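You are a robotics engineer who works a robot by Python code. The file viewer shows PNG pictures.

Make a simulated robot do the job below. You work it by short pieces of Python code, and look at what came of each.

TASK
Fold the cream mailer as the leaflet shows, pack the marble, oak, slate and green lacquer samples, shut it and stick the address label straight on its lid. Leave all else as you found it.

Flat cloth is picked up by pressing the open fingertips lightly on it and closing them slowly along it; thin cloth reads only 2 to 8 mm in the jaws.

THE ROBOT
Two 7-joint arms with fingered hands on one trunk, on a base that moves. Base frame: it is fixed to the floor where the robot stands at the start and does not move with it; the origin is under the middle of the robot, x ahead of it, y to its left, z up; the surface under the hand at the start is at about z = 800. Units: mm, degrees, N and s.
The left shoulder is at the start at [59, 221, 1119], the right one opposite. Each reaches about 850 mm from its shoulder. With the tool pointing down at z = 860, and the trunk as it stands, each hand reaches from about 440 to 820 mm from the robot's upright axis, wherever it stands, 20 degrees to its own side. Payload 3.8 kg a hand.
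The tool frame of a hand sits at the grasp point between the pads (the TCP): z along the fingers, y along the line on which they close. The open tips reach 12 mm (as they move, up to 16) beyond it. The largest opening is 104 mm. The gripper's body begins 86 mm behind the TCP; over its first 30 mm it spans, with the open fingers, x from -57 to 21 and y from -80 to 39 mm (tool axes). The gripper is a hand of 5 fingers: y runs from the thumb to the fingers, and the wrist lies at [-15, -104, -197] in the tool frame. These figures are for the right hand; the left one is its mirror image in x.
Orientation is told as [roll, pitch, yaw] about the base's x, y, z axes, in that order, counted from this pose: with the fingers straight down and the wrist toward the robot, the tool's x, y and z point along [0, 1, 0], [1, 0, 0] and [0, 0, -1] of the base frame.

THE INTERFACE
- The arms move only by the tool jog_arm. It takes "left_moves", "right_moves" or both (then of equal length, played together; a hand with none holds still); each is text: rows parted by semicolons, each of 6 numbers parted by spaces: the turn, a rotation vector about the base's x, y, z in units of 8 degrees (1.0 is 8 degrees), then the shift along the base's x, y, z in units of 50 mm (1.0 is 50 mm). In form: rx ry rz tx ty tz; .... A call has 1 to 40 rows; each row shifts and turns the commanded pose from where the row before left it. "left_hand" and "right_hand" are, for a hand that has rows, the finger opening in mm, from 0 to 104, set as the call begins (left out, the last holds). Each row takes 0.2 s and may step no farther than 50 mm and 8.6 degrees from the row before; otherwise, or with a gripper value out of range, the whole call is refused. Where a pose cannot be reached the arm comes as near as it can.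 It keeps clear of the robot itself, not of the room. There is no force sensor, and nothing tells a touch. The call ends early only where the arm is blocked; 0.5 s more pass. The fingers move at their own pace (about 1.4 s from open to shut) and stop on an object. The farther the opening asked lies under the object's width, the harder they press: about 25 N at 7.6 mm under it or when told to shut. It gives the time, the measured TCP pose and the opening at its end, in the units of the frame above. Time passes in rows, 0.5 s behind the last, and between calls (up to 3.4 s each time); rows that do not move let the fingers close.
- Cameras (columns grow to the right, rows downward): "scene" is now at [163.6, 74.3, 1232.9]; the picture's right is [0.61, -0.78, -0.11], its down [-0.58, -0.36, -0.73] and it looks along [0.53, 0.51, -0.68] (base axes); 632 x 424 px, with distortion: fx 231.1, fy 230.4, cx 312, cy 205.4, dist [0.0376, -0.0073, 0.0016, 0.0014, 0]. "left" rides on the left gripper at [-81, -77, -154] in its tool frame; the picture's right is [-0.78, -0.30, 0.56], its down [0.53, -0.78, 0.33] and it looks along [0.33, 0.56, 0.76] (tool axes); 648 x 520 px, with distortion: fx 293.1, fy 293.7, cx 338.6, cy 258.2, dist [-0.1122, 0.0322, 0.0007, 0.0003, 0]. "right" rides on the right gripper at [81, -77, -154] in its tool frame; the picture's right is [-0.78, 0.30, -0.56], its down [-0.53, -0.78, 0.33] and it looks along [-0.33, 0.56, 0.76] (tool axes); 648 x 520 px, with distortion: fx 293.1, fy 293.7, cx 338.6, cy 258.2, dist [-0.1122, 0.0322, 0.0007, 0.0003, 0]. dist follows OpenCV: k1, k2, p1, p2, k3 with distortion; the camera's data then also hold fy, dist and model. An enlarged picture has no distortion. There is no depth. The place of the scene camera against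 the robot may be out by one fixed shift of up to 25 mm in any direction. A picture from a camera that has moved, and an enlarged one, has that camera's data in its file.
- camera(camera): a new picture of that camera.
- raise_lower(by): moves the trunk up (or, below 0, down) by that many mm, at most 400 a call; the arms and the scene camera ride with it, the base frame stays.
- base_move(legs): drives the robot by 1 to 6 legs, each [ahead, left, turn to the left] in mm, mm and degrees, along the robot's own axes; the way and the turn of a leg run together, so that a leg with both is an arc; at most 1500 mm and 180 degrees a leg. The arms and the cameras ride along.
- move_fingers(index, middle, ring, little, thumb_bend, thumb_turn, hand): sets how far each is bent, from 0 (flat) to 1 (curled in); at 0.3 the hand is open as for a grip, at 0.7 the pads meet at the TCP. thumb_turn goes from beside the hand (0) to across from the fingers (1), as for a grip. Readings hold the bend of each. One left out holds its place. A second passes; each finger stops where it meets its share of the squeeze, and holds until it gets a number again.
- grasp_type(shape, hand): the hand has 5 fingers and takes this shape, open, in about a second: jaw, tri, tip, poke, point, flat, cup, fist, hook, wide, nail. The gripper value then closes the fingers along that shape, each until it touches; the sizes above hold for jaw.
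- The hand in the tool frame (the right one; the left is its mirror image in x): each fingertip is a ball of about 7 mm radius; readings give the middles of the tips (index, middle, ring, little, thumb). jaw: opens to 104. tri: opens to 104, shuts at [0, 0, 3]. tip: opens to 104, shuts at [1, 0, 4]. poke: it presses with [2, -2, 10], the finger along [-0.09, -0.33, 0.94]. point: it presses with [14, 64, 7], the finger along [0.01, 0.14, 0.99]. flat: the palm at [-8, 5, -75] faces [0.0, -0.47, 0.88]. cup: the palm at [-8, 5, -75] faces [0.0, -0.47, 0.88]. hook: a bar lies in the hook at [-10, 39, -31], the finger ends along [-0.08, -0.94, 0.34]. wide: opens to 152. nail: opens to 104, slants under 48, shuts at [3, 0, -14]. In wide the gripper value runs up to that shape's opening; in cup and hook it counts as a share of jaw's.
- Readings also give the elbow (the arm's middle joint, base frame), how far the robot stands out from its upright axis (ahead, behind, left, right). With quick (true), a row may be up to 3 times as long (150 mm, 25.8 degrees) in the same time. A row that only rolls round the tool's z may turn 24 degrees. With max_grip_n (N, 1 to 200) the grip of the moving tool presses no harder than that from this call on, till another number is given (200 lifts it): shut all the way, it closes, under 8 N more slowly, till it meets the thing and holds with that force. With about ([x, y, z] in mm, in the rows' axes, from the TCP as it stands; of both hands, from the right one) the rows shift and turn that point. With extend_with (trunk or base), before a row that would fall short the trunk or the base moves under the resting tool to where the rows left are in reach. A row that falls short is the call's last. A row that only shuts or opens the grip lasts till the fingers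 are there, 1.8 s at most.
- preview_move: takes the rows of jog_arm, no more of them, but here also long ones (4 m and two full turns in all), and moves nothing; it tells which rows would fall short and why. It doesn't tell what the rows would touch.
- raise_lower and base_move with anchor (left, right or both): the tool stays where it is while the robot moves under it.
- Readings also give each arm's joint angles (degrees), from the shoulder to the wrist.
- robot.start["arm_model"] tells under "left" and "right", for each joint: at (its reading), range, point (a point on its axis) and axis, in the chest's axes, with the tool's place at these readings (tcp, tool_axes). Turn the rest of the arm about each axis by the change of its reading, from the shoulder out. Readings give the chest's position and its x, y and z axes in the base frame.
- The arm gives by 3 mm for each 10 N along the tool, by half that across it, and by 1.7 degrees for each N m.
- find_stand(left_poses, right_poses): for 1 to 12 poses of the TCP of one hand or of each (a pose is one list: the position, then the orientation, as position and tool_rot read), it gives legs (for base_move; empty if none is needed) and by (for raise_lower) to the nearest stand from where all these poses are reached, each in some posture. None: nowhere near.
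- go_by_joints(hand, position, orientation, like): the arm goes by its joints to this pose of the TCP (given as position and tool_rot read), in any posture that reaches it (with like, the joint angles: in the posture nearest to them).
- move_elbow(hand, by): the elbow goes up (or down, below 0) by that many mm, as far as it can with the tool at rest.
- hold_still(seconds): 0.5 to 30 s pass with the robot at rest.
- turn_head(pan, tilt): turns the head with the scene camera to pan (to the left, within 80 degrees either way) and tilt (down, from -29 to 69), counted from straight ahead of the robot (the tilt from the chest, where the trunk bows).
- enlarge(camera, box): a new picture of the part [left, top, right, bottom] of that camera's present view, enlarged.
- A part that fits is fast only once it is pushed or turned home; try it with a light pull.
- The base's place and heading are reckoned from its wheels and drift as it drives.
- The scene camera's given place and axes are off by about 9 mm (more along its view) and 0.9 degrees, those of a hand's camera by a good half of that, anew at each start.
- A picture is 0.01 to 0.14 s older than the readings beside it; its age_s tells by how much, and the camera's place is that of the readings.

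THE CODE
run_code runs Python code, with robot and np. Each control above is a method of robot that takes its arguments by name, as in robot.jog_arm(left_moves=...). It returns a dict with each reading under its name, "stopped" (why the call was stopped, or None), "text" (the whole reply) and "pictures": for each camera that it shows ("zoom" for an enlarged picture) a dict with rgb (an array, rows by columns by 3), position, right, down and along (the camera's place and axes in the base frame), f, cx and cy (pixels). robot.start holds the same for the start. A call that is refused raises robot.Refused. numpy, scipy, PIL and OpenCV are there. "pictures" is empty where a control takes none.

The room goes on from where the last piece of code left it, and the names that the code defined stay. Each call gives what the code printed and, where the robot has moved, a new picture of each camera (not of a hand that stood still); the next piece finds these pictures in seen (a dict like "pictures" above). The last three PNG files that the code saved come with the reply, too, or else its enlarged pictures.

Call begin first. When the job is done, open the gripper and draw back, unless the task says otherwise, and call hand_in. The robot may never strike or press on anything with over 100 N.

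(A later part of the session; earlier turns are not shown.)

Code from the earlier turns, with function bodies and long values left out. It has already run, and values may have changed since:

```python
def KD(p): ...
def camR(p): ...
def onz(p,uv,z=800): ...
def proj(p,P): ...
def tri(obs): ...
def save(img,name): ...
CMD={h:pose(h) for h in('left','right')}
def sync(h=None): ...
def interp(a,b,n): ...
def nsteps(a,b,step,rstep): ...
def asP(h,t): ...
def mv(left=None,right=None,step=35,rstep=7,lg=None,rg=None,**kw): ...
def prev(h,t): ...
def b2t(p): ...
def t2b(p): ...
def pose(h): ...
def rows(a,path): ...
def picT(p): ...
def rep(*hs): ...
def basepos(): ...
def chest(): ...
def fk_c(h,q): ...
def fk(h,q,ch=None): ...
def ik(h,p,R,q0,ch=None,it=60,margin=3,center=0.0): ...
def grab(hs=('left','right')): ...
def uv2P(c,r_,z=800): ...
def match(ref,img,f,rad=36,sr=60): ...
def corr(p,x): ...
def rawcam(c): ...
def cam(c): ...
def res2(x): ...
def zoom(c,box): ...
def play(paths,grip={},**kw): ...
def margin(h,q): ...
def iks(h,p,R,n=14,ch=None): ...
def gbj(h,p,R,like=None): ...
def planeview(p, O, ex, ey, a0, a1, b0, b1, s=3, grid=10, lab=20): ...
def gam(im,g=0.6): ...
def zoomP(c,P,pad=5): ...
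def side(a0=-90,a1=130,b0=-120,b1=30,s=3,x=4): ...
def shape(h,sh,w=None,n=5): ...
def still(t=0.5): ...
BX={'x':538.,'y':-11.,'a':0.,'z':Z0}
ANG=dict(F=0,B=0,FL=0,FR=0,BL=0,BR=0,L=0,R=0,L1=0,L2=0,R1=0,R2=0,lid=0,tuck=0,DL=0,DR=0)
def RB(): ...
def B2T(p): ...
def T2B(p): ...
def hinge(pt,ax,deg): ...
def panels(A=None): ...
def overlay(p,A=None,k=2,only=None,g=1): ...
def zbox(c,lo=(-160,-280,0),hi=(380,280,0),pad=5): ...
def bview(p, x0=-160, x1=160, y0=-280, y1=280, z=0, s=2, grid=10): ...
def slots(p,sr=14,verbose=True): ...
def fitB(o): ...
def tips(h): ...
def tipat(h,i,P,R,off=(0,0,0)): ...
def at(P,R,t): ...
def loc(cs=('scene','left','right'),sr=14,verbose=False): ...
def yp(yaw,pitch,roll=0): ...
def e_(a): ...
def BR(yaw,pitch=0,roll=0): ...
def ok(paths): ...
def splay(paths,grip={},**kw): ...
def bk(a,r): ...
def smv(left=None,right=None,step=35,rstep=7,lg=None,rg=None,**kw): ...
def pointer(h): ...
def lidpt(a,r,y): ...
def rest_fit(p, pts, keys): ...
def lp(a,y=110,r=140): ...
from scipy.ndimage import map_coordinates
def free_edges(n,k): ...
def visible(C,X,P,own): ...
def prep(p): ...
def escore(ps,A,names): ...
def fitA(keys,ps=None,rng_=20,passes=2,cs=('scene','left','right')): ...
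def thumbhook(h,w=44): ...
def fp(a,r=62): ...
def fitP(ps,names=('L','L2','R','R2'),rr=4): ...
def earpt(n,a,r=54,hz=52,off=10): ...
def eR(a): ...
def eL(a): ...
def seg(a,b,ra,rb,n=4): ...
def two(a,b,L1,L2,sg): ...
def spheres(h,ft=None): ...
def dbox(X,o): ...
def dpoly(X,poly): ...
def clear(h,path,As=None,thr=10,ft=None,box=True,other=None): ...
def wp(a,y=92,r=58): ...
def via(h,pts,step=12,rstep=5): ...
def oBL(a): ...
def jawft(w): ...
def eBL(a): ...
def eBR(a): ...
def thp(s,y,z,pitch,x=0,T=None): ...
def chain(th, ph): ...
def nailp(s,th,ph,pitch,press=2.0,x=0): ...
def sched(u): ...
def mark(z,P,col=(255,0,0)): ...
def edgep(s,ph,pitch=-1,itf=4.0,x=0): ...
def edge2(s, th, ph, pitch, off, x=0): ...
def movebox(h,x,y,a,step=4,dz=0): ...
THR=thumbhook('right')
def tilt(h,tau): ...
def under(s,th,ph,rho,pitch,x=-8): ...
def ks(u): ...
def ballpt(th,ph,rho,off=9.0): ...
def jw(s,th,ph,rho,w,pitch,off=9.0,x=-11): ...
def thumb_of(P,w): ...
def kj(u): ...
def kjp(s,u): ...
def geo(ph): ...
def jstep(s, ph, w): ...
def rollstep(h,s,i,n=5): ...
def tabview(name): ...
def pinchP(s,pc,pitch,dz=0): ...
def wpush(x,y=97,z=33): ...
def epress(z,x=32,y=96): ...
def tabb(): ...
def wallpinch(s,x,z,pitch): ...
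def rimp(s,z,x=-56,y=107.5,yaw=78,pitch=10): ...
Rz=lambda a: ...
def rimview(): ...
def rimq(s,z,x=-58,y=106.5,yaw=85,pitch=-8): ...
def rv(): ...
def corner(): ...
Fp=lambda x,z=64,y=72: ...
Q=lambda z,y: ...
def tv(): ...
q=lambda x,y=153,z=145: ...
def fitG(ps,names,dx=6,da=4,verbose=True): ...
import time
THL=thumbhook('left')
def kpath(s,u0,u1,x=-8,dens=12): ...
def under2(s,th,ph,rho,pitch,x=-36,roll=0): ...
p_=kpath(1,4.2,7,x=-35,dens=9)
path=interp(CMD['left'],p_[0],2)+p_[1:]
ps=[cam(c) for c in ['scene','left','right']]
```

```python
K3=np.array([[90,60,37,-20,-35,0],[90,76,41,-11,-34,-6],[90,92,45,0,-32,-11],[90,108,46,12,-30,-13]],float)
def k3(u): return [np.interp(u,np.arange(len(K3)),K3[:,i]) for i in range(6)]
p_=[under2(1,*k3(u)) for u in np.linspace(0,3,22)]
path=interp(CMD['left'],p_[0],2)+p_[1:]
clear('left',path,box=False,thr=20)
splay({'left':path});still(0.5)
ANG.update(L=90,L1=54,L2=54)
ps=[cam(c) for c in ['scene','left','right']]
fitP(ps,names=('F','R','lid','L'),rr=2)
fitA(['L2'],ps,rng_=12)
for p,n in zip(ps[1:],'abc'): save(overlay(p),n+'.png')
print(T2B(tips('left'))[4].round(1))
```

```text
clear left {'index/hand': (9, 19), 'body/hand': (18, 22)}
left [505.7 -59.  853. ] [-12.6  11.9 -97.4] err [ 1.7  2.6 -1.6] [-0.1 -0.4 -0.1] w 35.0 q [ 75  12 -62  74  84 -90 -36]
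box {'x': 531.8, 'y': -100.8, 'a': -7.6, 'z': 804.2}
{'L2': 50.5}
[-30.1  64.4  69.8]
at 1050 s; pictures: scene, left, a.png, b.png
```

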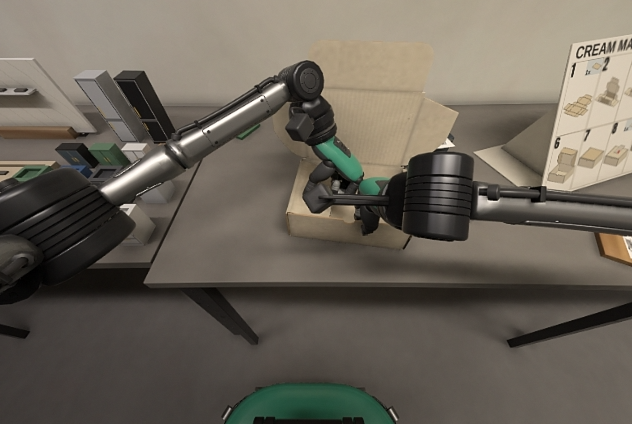

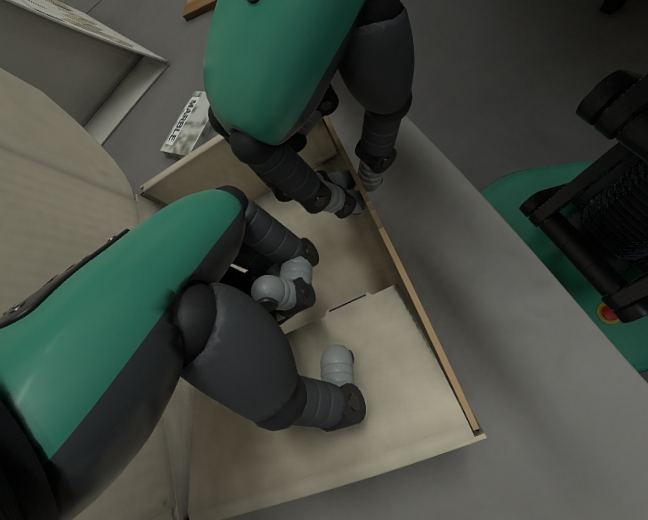

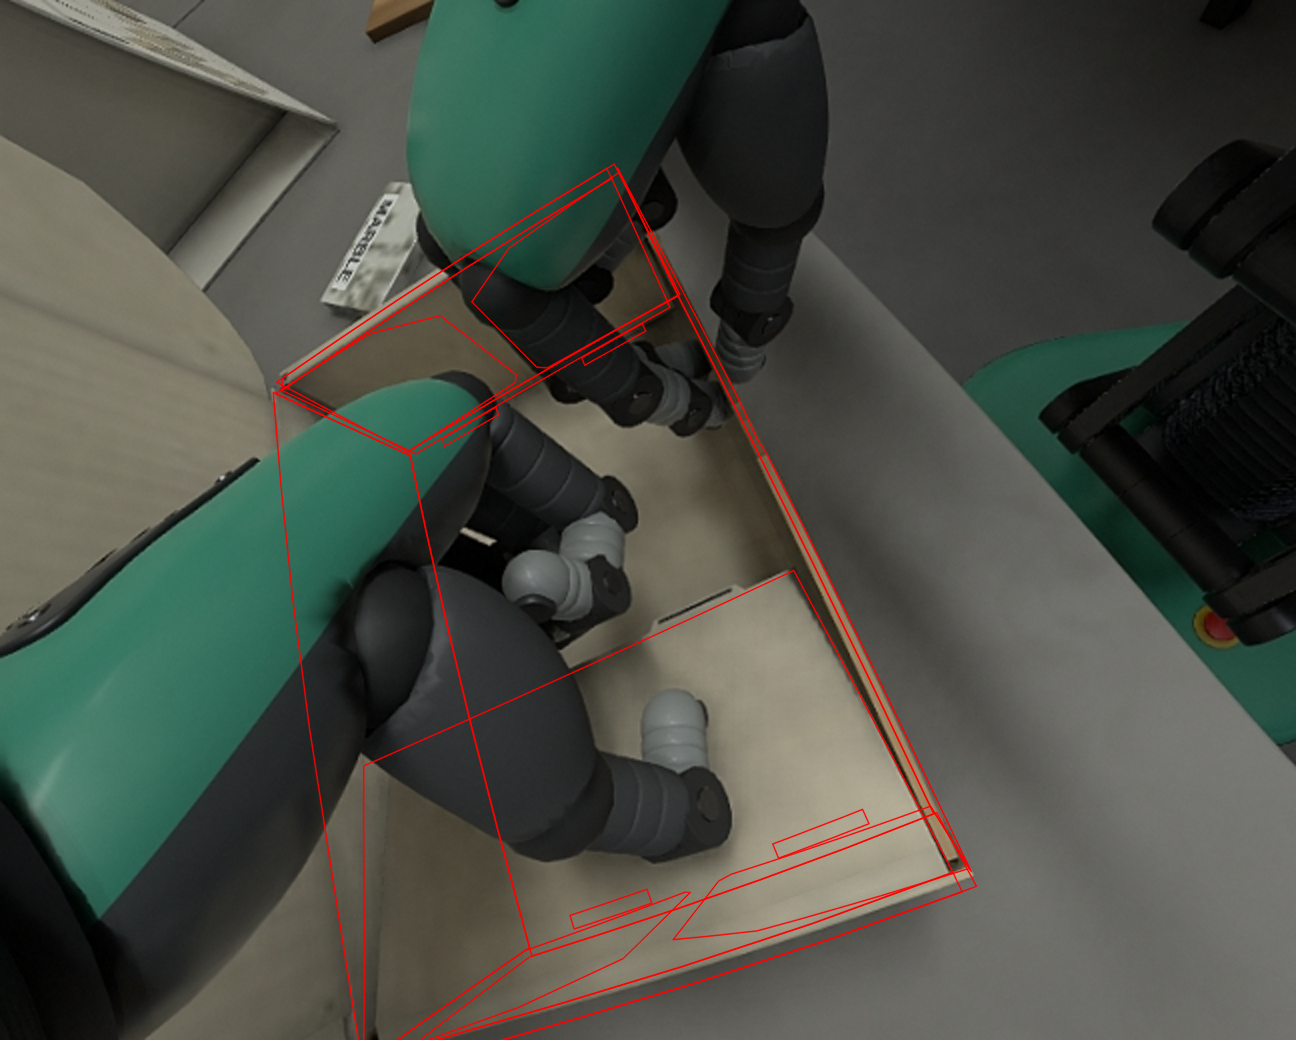

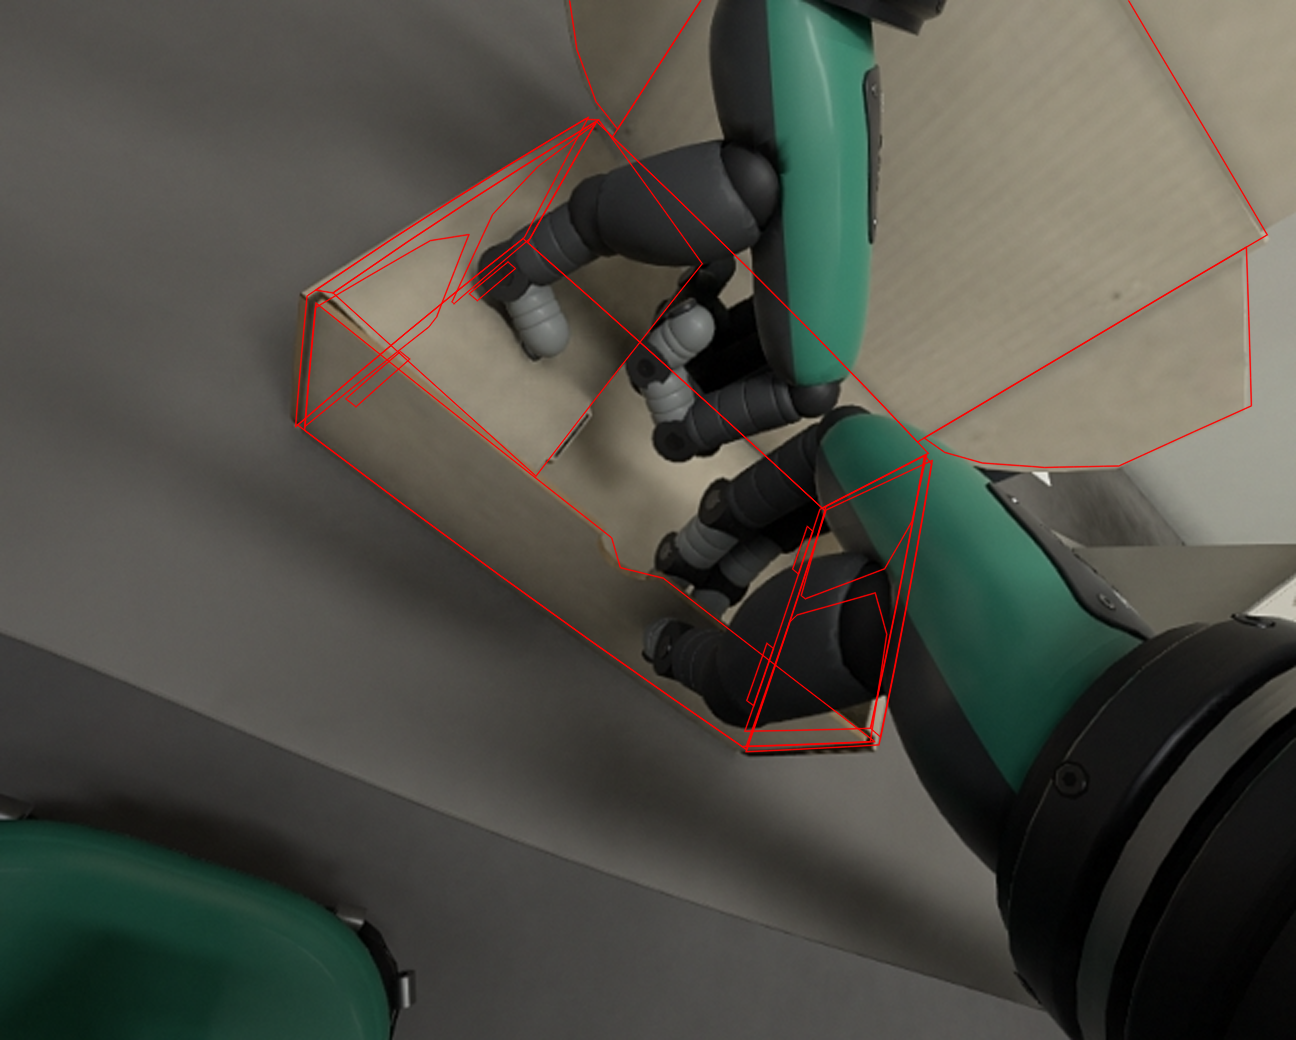

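```python
back=[under2(1,*k3(u)) for u in np.linspace(3,0.3,12)[1:]]
back+=interp(back[-1],under2(1,78,62,48,-22,-30),5)
back+=interp(back[-1],under2(1,64,55,50,-22,-25),5)
back+=interp(back[-1],thp(1,165,150,-24,-18),5)
clear('left',back,box=False,thr=20)
splay({'left':back});still(0.5)
ANG.update(L=70,L1=31,L2=31)
ps=[cam(c) for c in ['scene','left','right']]
fitP(ps,names=('F','R','lid'),rr=2)
fitA(['L','L2'],ps,rng_=12)
for p,n in zip(ps,'abc'): save(overlay(p),n+'.png')
print(ANG)
```

```text
clear left {'index/hand': (7, 1), 'middle/hand': (18, 1), 'body/hand': (19, 0)}
left [533.1  31.6 951.9] [  0.3 -23.8 -97.6] err [ 1.2 -0.  -0.9] [ 0.2 -0.3  0.1] w 35.0 q [ 60  33 -36  89 106 -82 -57]
box {'x': 532.8, 'y': -100.8, 'a': -7.6, 'z': 804.2}
{'L': 72.0, 'L2': 31.0}
{'F': np.float64(89.0), 'B': np.float64(87.0), 'FL': np.float64(92.0), 'FR': 90, 'BL': np.float64(92.0), 'BR': 90, 'L': np.float64(72.0), 'R': 90, 'L1': np.float64(31.0), 'L2': np.float64(31.0), 'R1': 85, 'R2': 95, 'lid': np.float64(-4.199999999999999), 'tuck': 0, 'DL': np.float64(9.0), 'DR': np.float64(2.0)}
at 1056 s; pictures: scene, left, a.png, b.png, c.png
```

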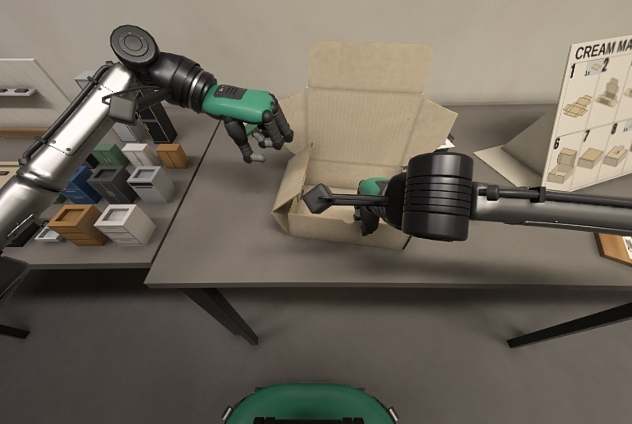

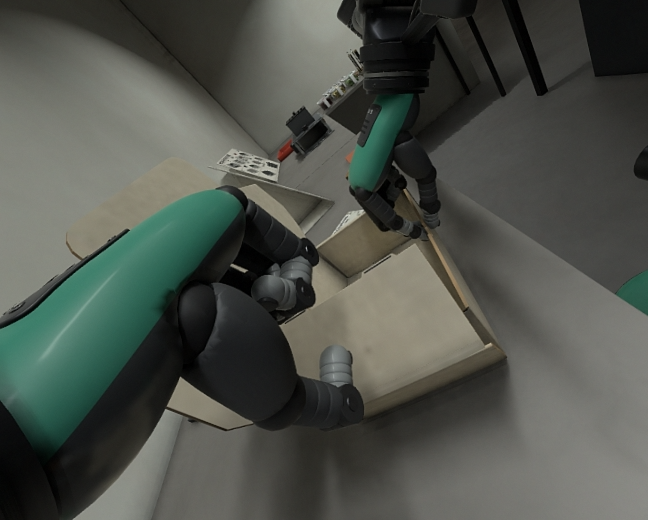

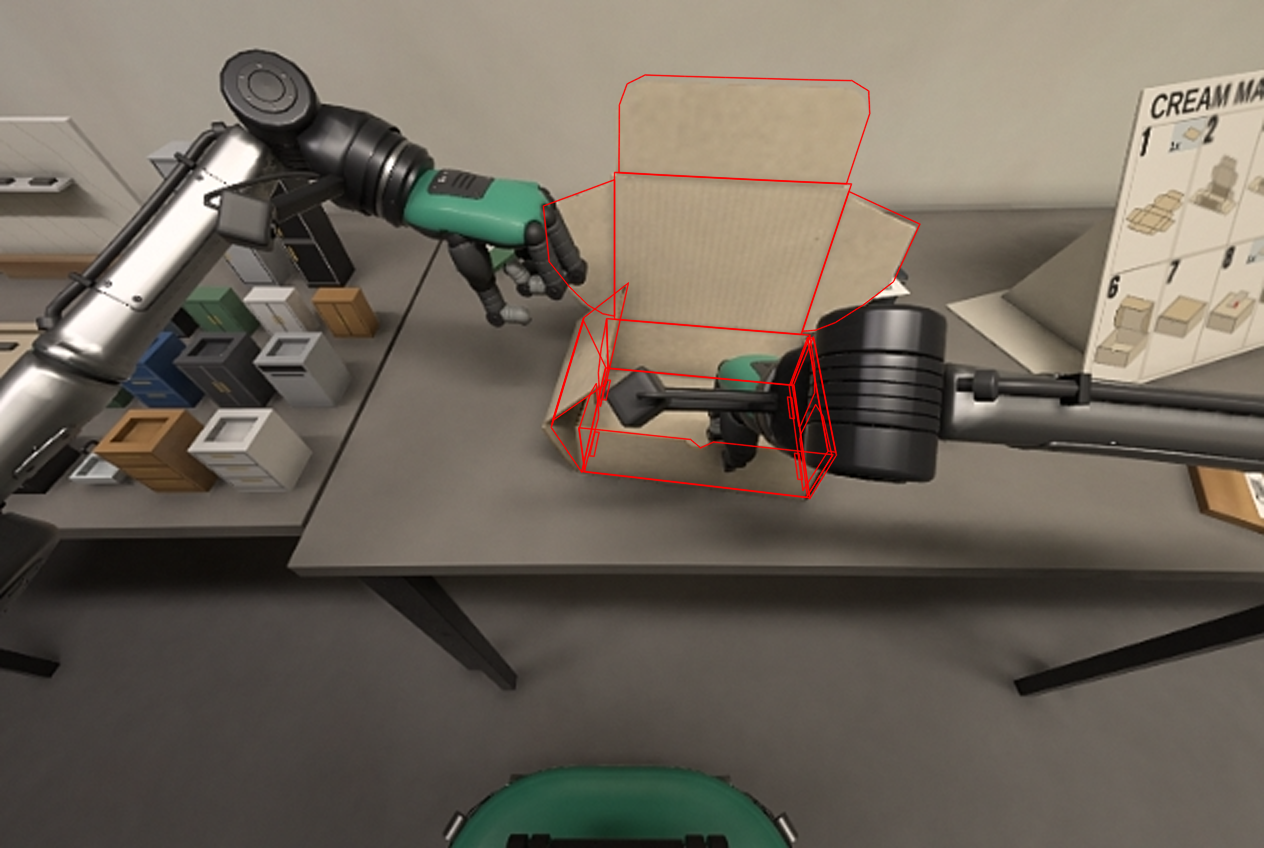

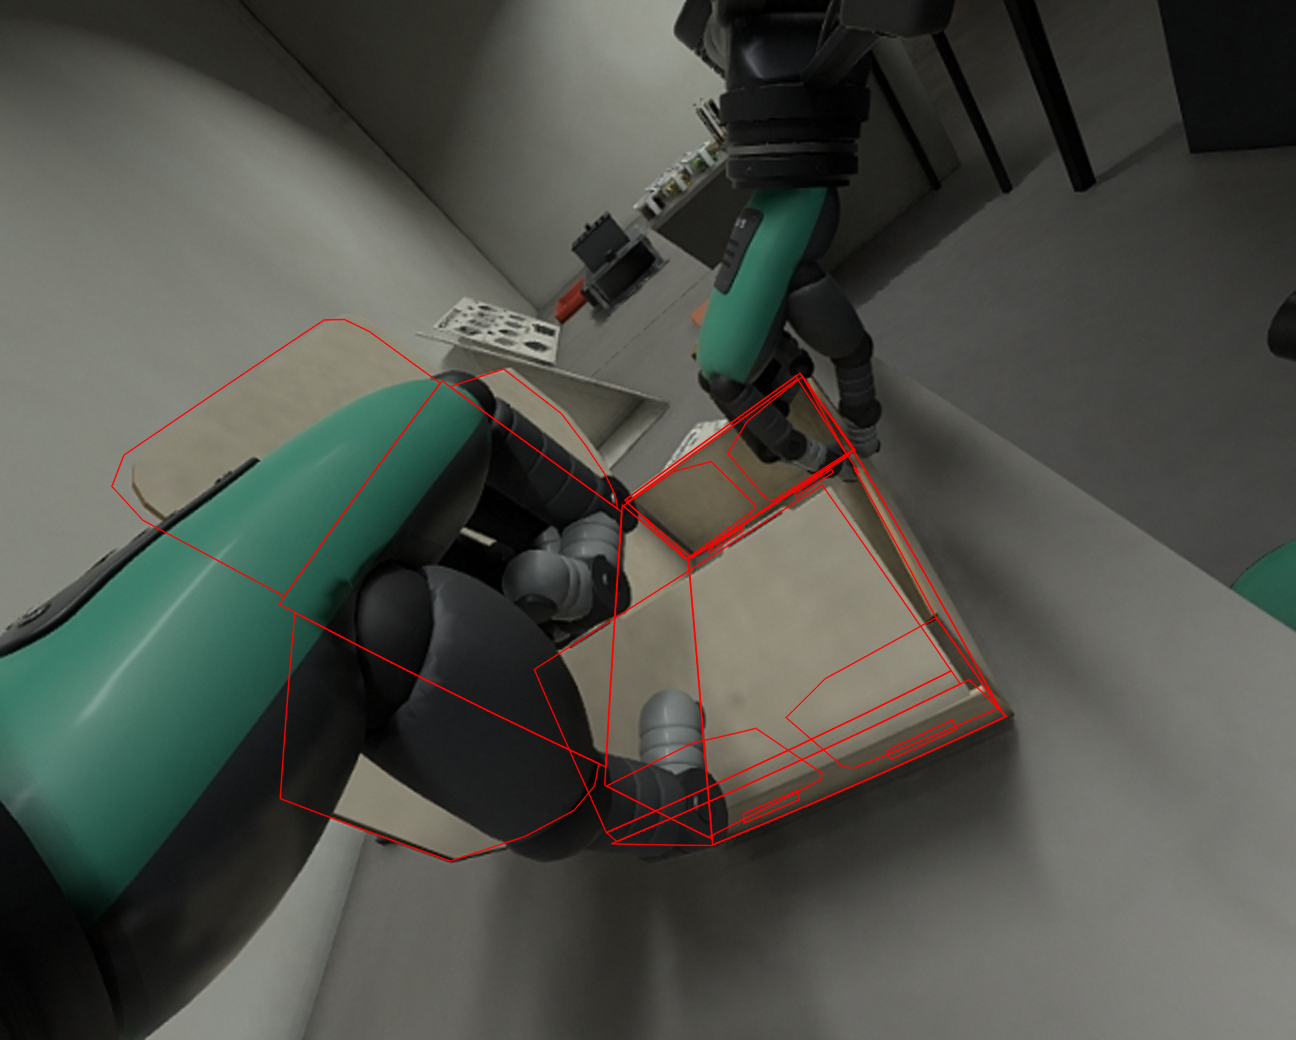

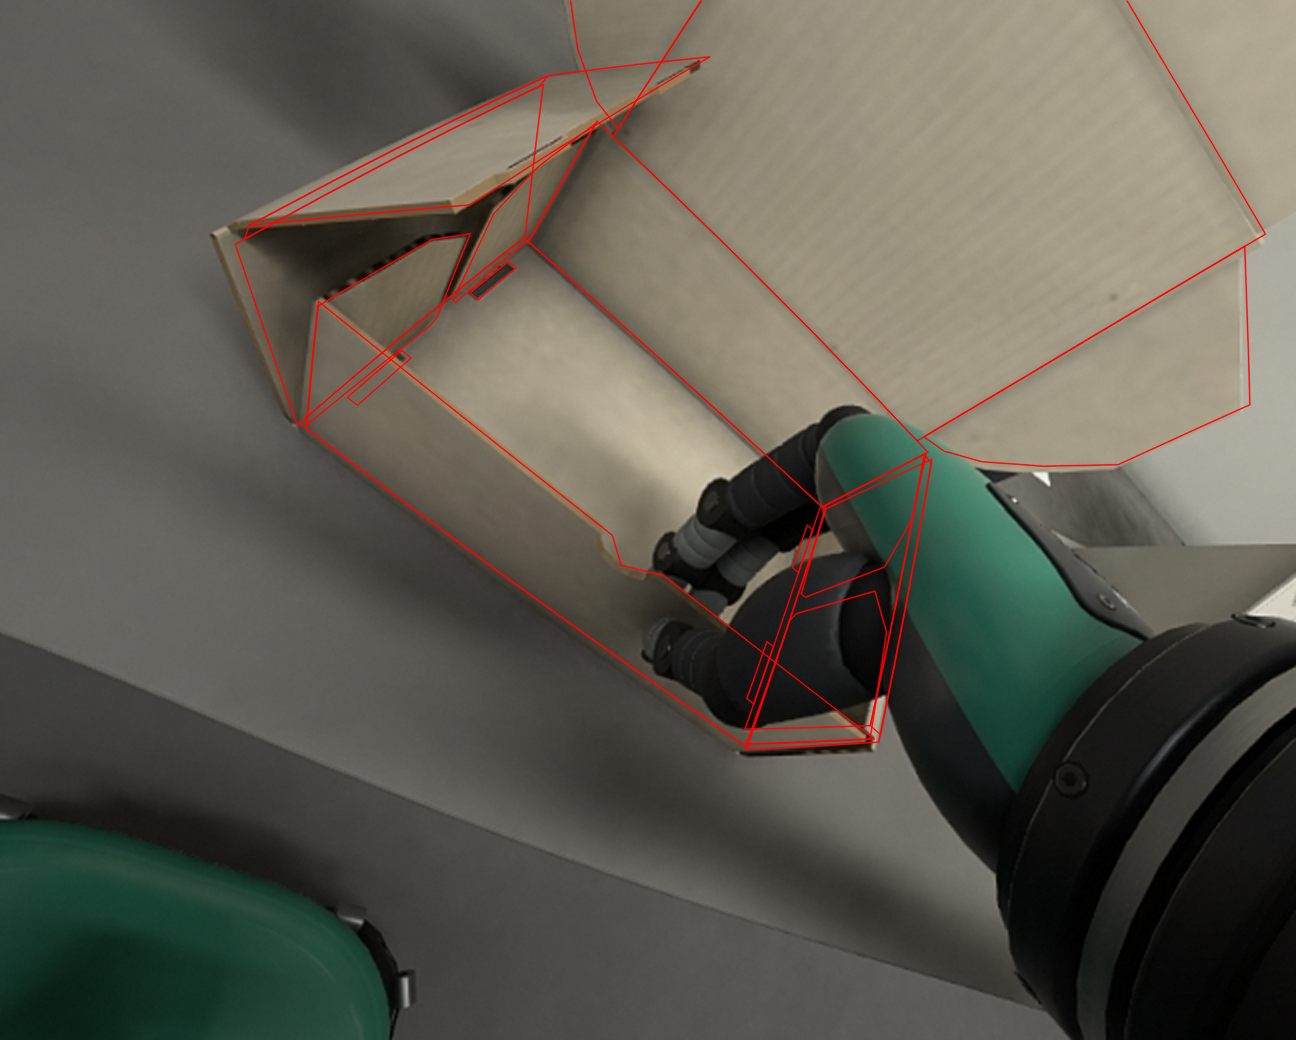

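```python
smv(left=(CMD['left'][0]+[0,40,15],CMD['left'][1]))
play({'right':[CMD['right']]*4},{'right':24})
BX.update(x=532,y=-100.3)
G1=(B2T([-77.0,-32,57])-[3,2,-1],BR(0))
splay({'right':interp(CMD['right'],G1,4)})
play({'right':[G1]*6},{'right':0},max_grip_n=15)
movebox('right',531,-97,0.5)
shape('left','jaw',60)
ANG.update(L=70)
ps=[cam(c) for c in ['scene','left','right']]
fitG(ps,('F','R','lid','sLa','FL','BL'),dx=2,da=2)
fitA(['L','L2'],ps,rng_=6)
for p,n in zip(ps,'abc'): save(overlay(p),n+'.png')
print(T2B(tips('right')).round(1))
```

```text
left [534.   72.3 965.3] [  0.3 -24.1 -97.5] err [ 2.1  0.7 -2.5] [-0.1 -0.3  0.2] w 35.0 q [ 61  37 -34  89 110 -85 -58]
right [ 452.9 -122.   860.9] [-0.1  0.  -7.4] err [ 4.4  1.9 -1.3] [-0.1  0.   0.2] w 24.7 q [ 82  52 -85 136  39 -92  90]
right [ 454.4 -130.3  860.9] [-0.1  0.   0.2] err [ 2.8  1.8 -1.3] [-0.1 -0.  -0.3] w 1.7 q [ 83  57 -86 137  39 -83  82]
right [ 454.7 -130.3  861.1] [-0.1  0.   0.2] err [ 3.1  1.8 -1.1] [-0.1 -0.  -0.3] w 1.6 q [ 83  57 -86 137  39 -84  82]
box {'x': 536.0, 'y': -99.8, 'a': -2.1, 'z': 804.2}
{'L': 72.0, 'L2': 31.0}
[[-73.9 -25.5  54. ]
 [-75.7 -43.1  54. ]
 [-83.7 -58.9 121.8]
 [-84.8 -71.5 127.2]
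 [-87.9 -35.1  55.2]]
at 1069 s; pictures: scene, right, left, a.png, b.png, c.png
```

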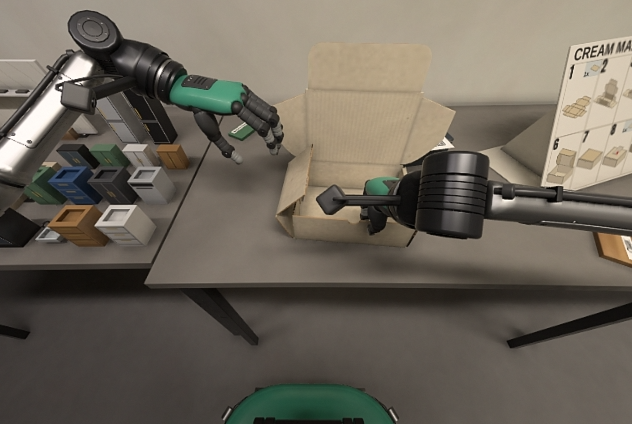

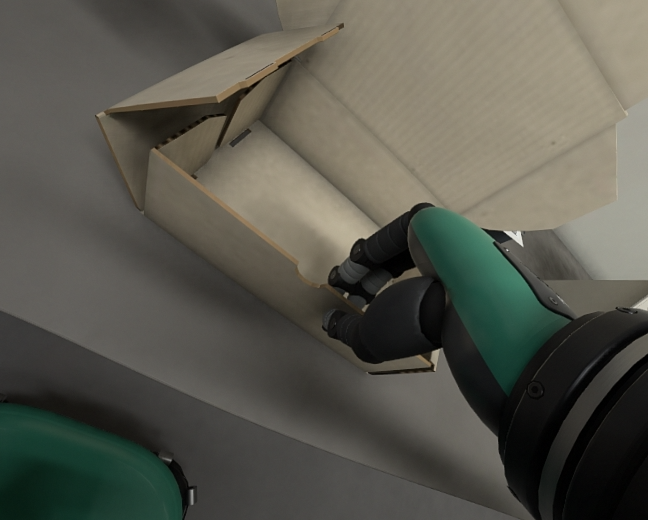

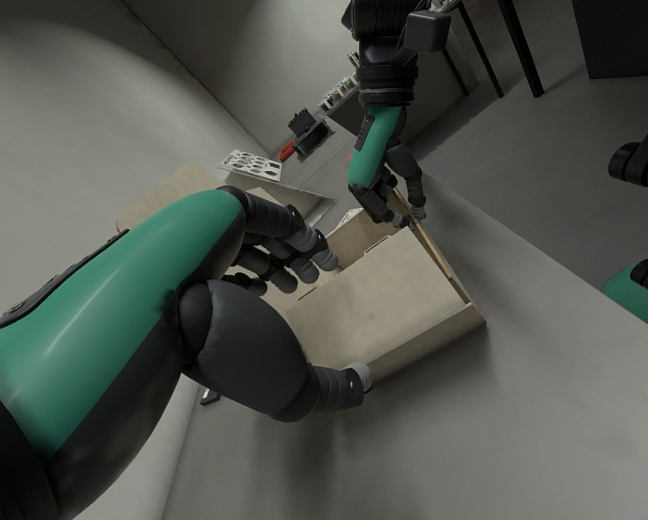

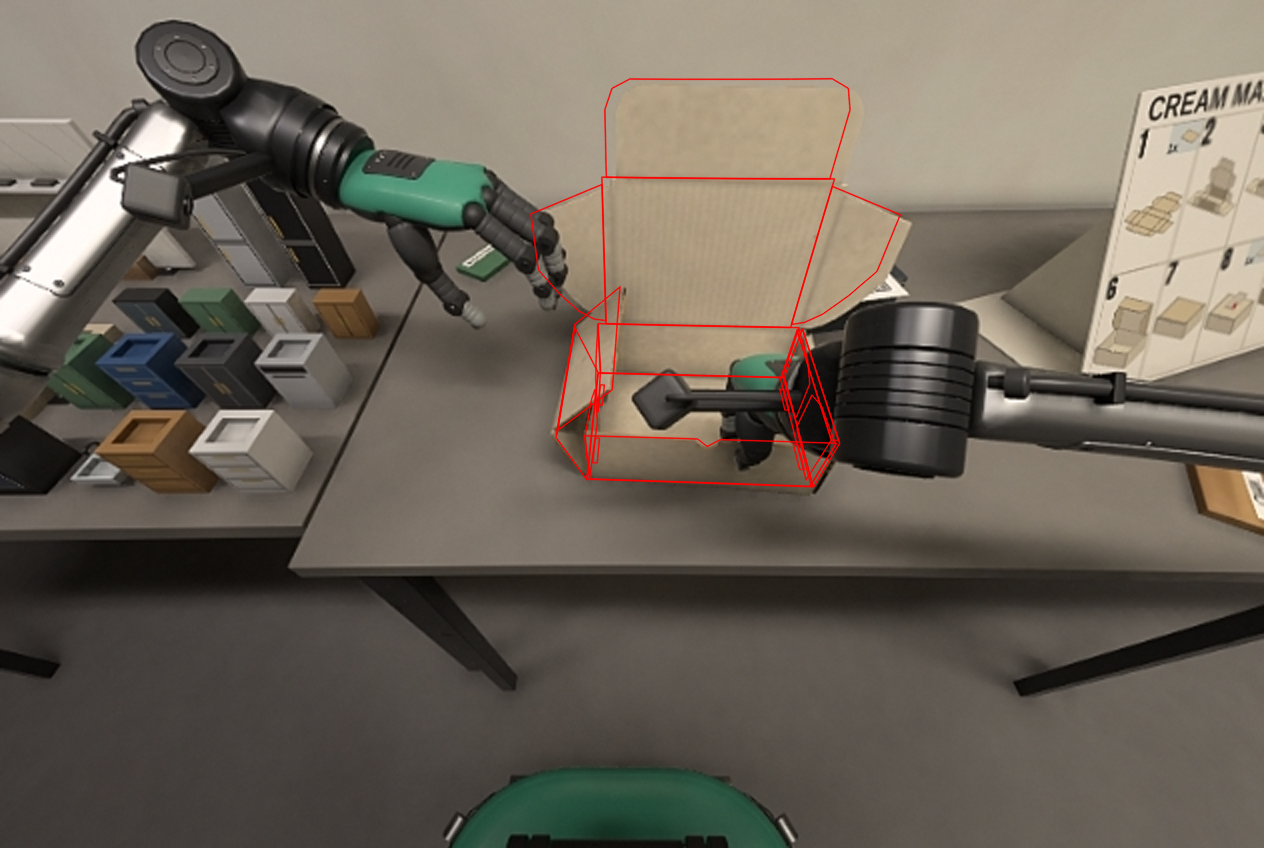

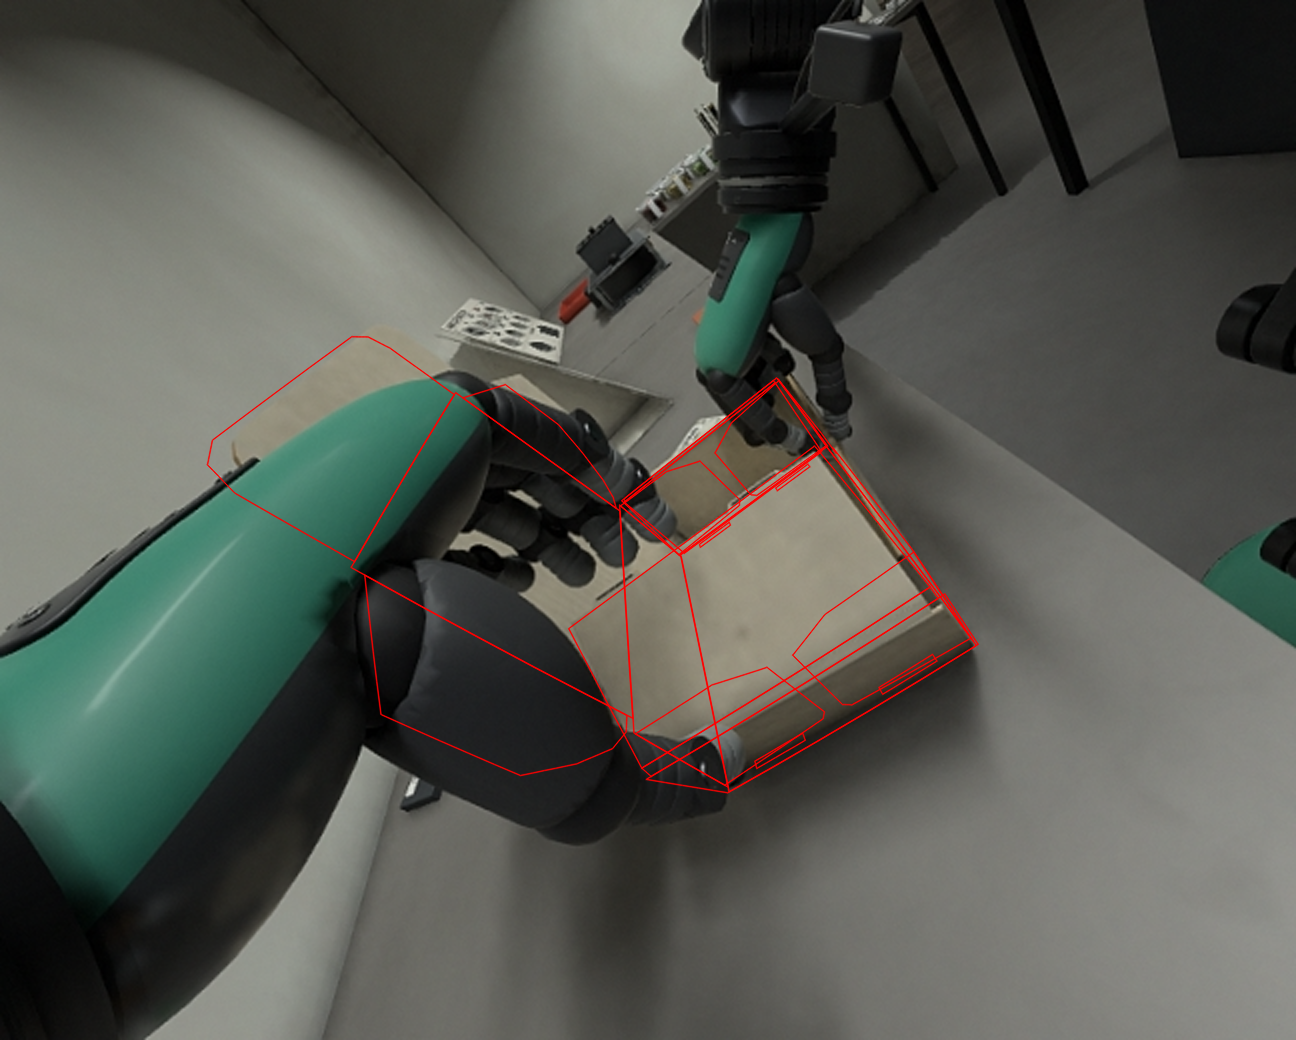

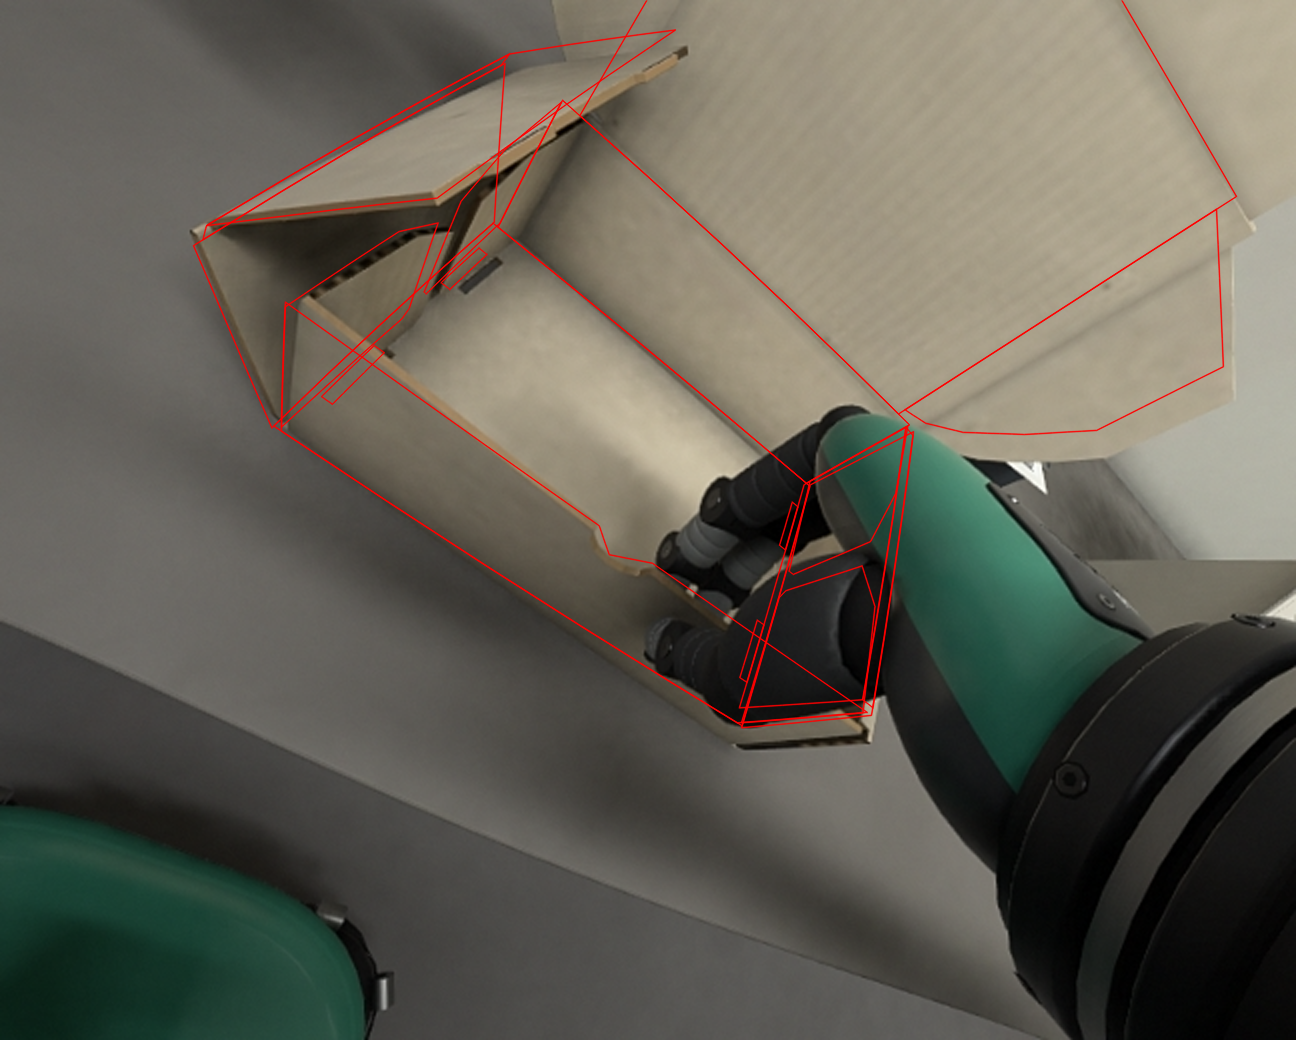

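```python
def samples(ps,names,A=None):
    P=panels(A);out=[]
    for p in ps:
        Xs=[];Ds=[];C=T2B(p['position'])
        for n in names:
            poly=P[n];X=[];Dv=[]
            for i in free_edges(n,len(poly)):
                a,b=poly[i],poly[(i+1)%len(poly)];L=np.linalg.norm(b-a);k=max(1,int(L/4))
                X.append(a+(b-a)*((np.arange(k)+.5)/k)[:,None]);Dv.append(np.tile((b-a)/L,(k,1)))
            if not X: continue
            X=np.concatenate(X);Dv=np.concatenate(Dv)
            v=visible(C,X,P,n);Q=(B2T(X)-p['position'])@camR(p).T;v&=(Q[:,2]>20)&(np.hypot(Q[:,0],Q[:,1])<1.7*Q[:,2])
            Xs.append(X[v]);Ds.append(Dv[v])
        X=np.concatenate(Xs)-[0,0,1];Dv=np.concatenate(Ds)
        if len(X)<3: continue
        uv=proj(p,B2T(X));d=proj(p,B2T(X+Dv))-uv;d/=np.linalg.norm(d,axis=1)[:,None]+1e-9
        out.append((p,X,d))
    return out
def fitF(ps,names,dx=10,da=7):
    ps=[prep(p) for p in ps]
    for (rx,sx,ra,sa) in((dx,2.,da,1.),(2,.5,1,.25)):
        sm=samples(ps,names)
        g=np.array([(x,y) for x in np.arange(-rx,rx+.01,sx) for y in np.arange(-rx,rx+.01,sx)])
        best=None;a0=BX['a']
        for a in np.arange(-ra,ra+.01,sa):
            BX['a']=a0+a;tot=np.zeros(len(g))
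            for p,X,d in sm:
                T=B2T(X)[None]+np.c_[g,np.zeros(len(g))][:,None]
                uv=proj(p,T.reshape(-1,3))
                gx=map_coordinates(p['gx'],uv.T[::-1],order=1).reshape(len(g),-1);gy=map_coordinates(p['gy'],uv.T[::-1],order=1).reshape(len(g),-1)
                gn=np.abs(gx*-d[:,1]+gy*d[:,0])-1.5*np.abs(gx*d[:,0]+gy*d[:,1])
                tot+=np.tanh(np.maximum(gn,0)/0.06).sum(1)
            i=tot.argmax()
            if best is None or tot[i]>best[0]: best=(tot[i],g[i],a0+a)
        BX.update(x=BX['x']+best[1][0],y=BX['y']+best[1][1],a=best[2])
    print('box',{k:round(float(v),1) for k,v in BX.items()},round(best[0]))
t0=time.time();NM=('F','R','lid','sLa','FL','BL','DR','B')
fitF(ps,NM);print(time.time()-t0)
fitA(['L','L2'],ps,rng_=6)
for p,n in zip(ps,'abc'): save(overlay(p),n+'.png')
```

```text
box {'x': 533.5, 'y': -105.2, 'a': -4.6, 'z': 804.2} 225
0.6848301887512207
{'L': 70.0, 'L2': 32.5}
at 1069 s; pictures: a.png, b.png, c.png
```

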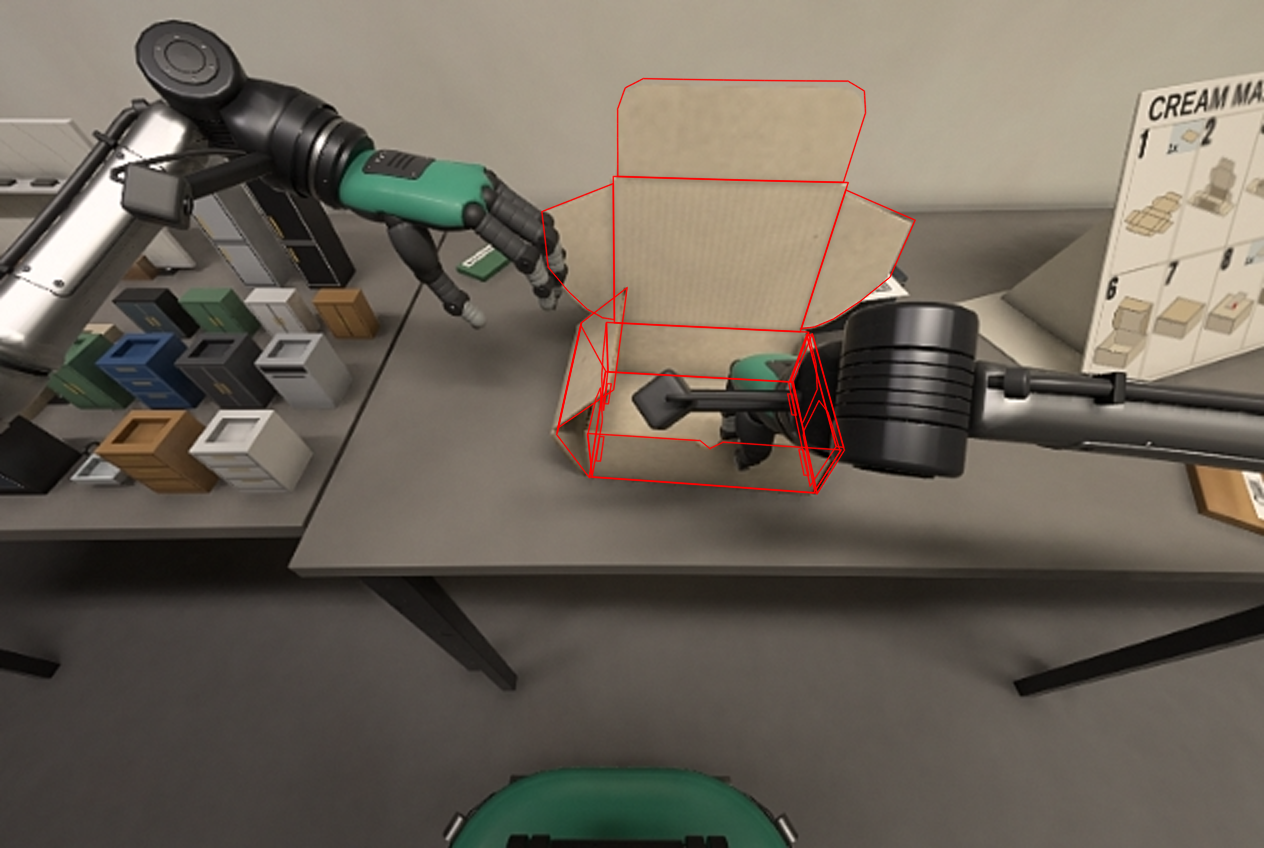

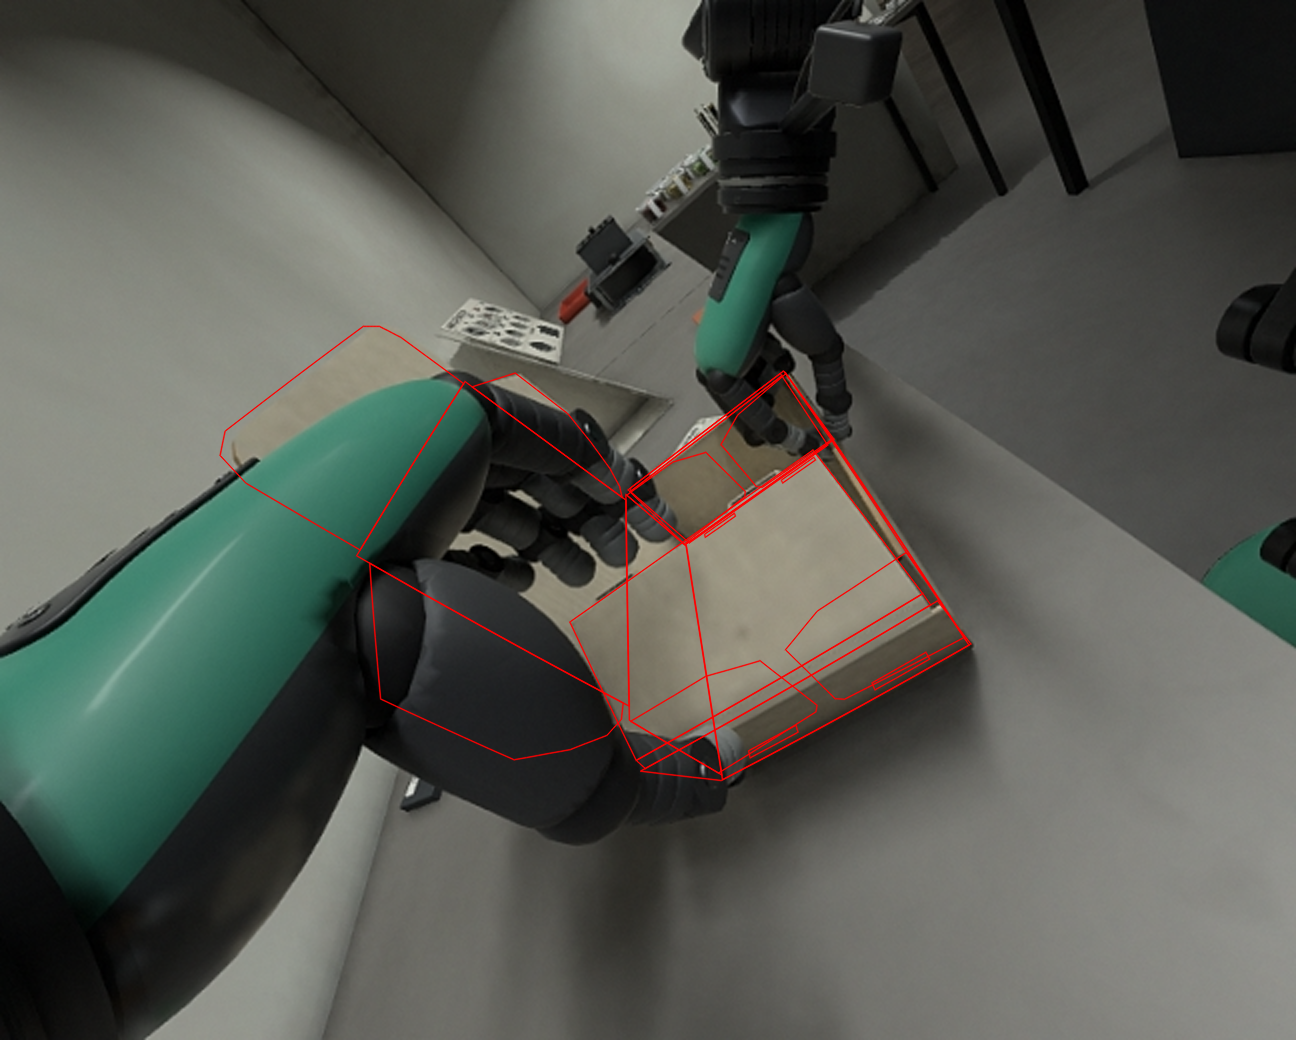

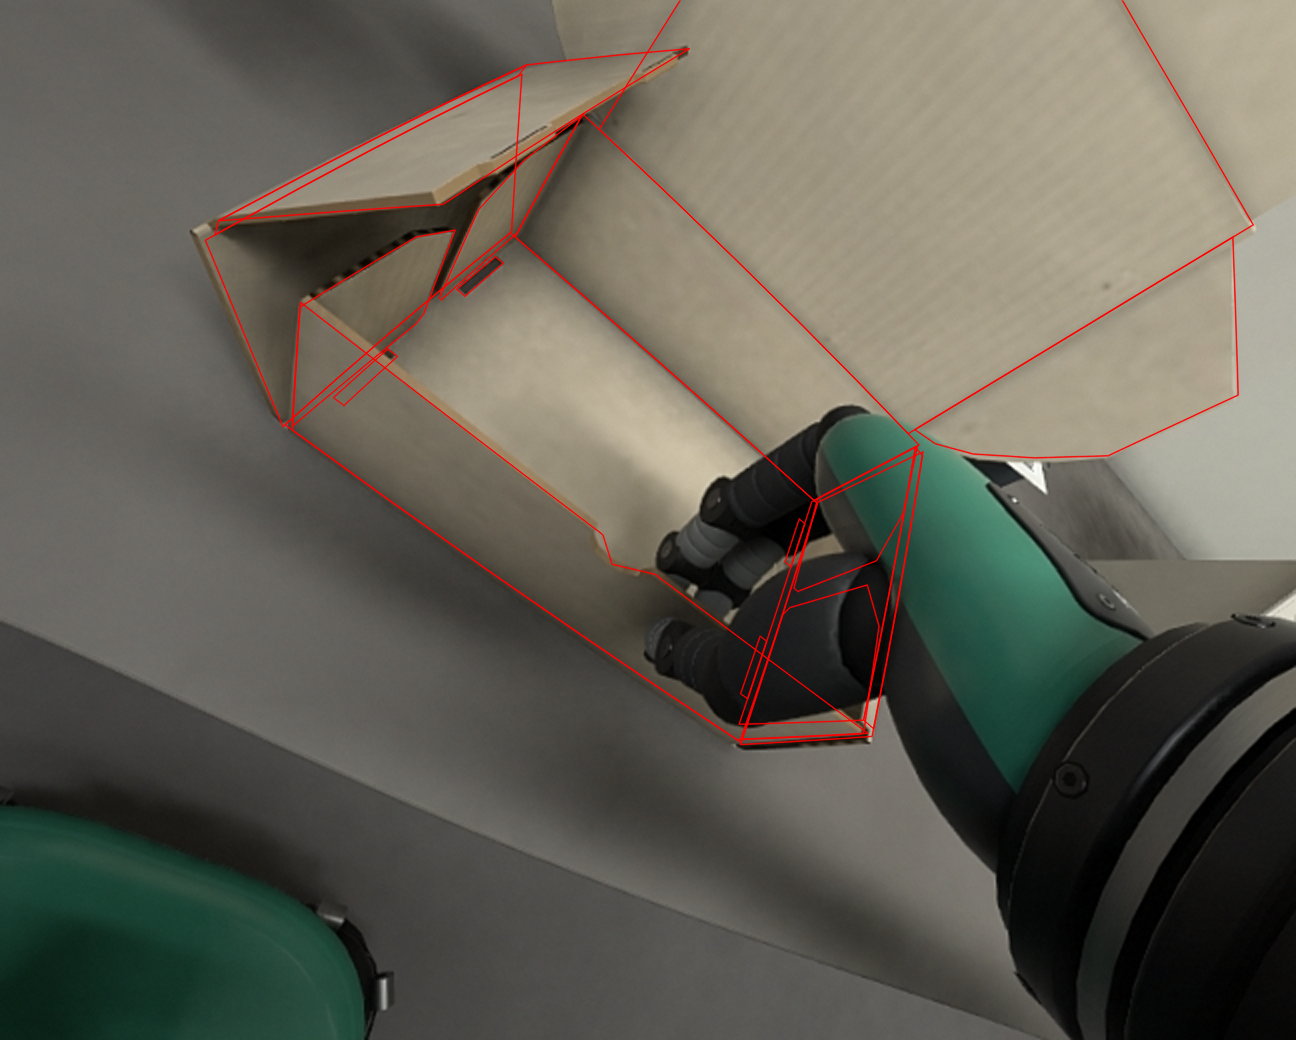

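```python
BX.update(y=-104.7)
K0=kjp(1,0);Kpre=(K0[0]+RB()@[0,25,25],K0[1])
path=via('left',[Kpre,K0],step=8)
clear('left',path,thr=12)
p2=[kjp(1,u) for u in np.linspace(0,4,33)[1:]]
clear('left',p2,box=False,thr=25)
ok({'left':path+p2})
splay({'left':path},{'left':60},max_grip_n=15)
splay({'left':p2});still(0.5)
ANG.update(L=90,L1=55,L2=55)
ps=[cam(c) for c in ['scene','left','right']]
NM=('F','R','lid','L','DR','B')
fitF(ps,NM,dx=6,da=4)
fitA(['L2'],ps,rng_=12)
for p,n in zip(ps[1:],'abc'): save(overlay(p),n+'.png')
print(T2B(tips('left')).round(1))
```

```text
clear left {}
clear left {}
left [536.3  48.2 919.9] [  0.2 -25.  -94.7] err [ 1.7  1.3 -2. ] [-0.  -0.2 -0. ] w 59.8 q [ 55  35 -35  90 106 -78 -60]
left [530.4 -11.7 859.1] [  0.3 -25.1 -94.8] err [ 0.6  1.3 -0.1] [-0.1 -0.3 -0.1] w 59.6 q [ 51  28 -40  87 100 -72 -63]
box {'x': 534.5, 'y': -107.2, 'a': -4.1, 'z': 804.2} 201
{'L2': 50.0}
[[-16.7  59.9  66.8]
 [ -1.6  59.6  67.5]
 [ 15.6  59.9  71.2]
 [ 31.8  62.5  82.9]
 [-11.3 127.6  35.9]]
at 1078 s; pictures: scene, left, a.png, b.png
```

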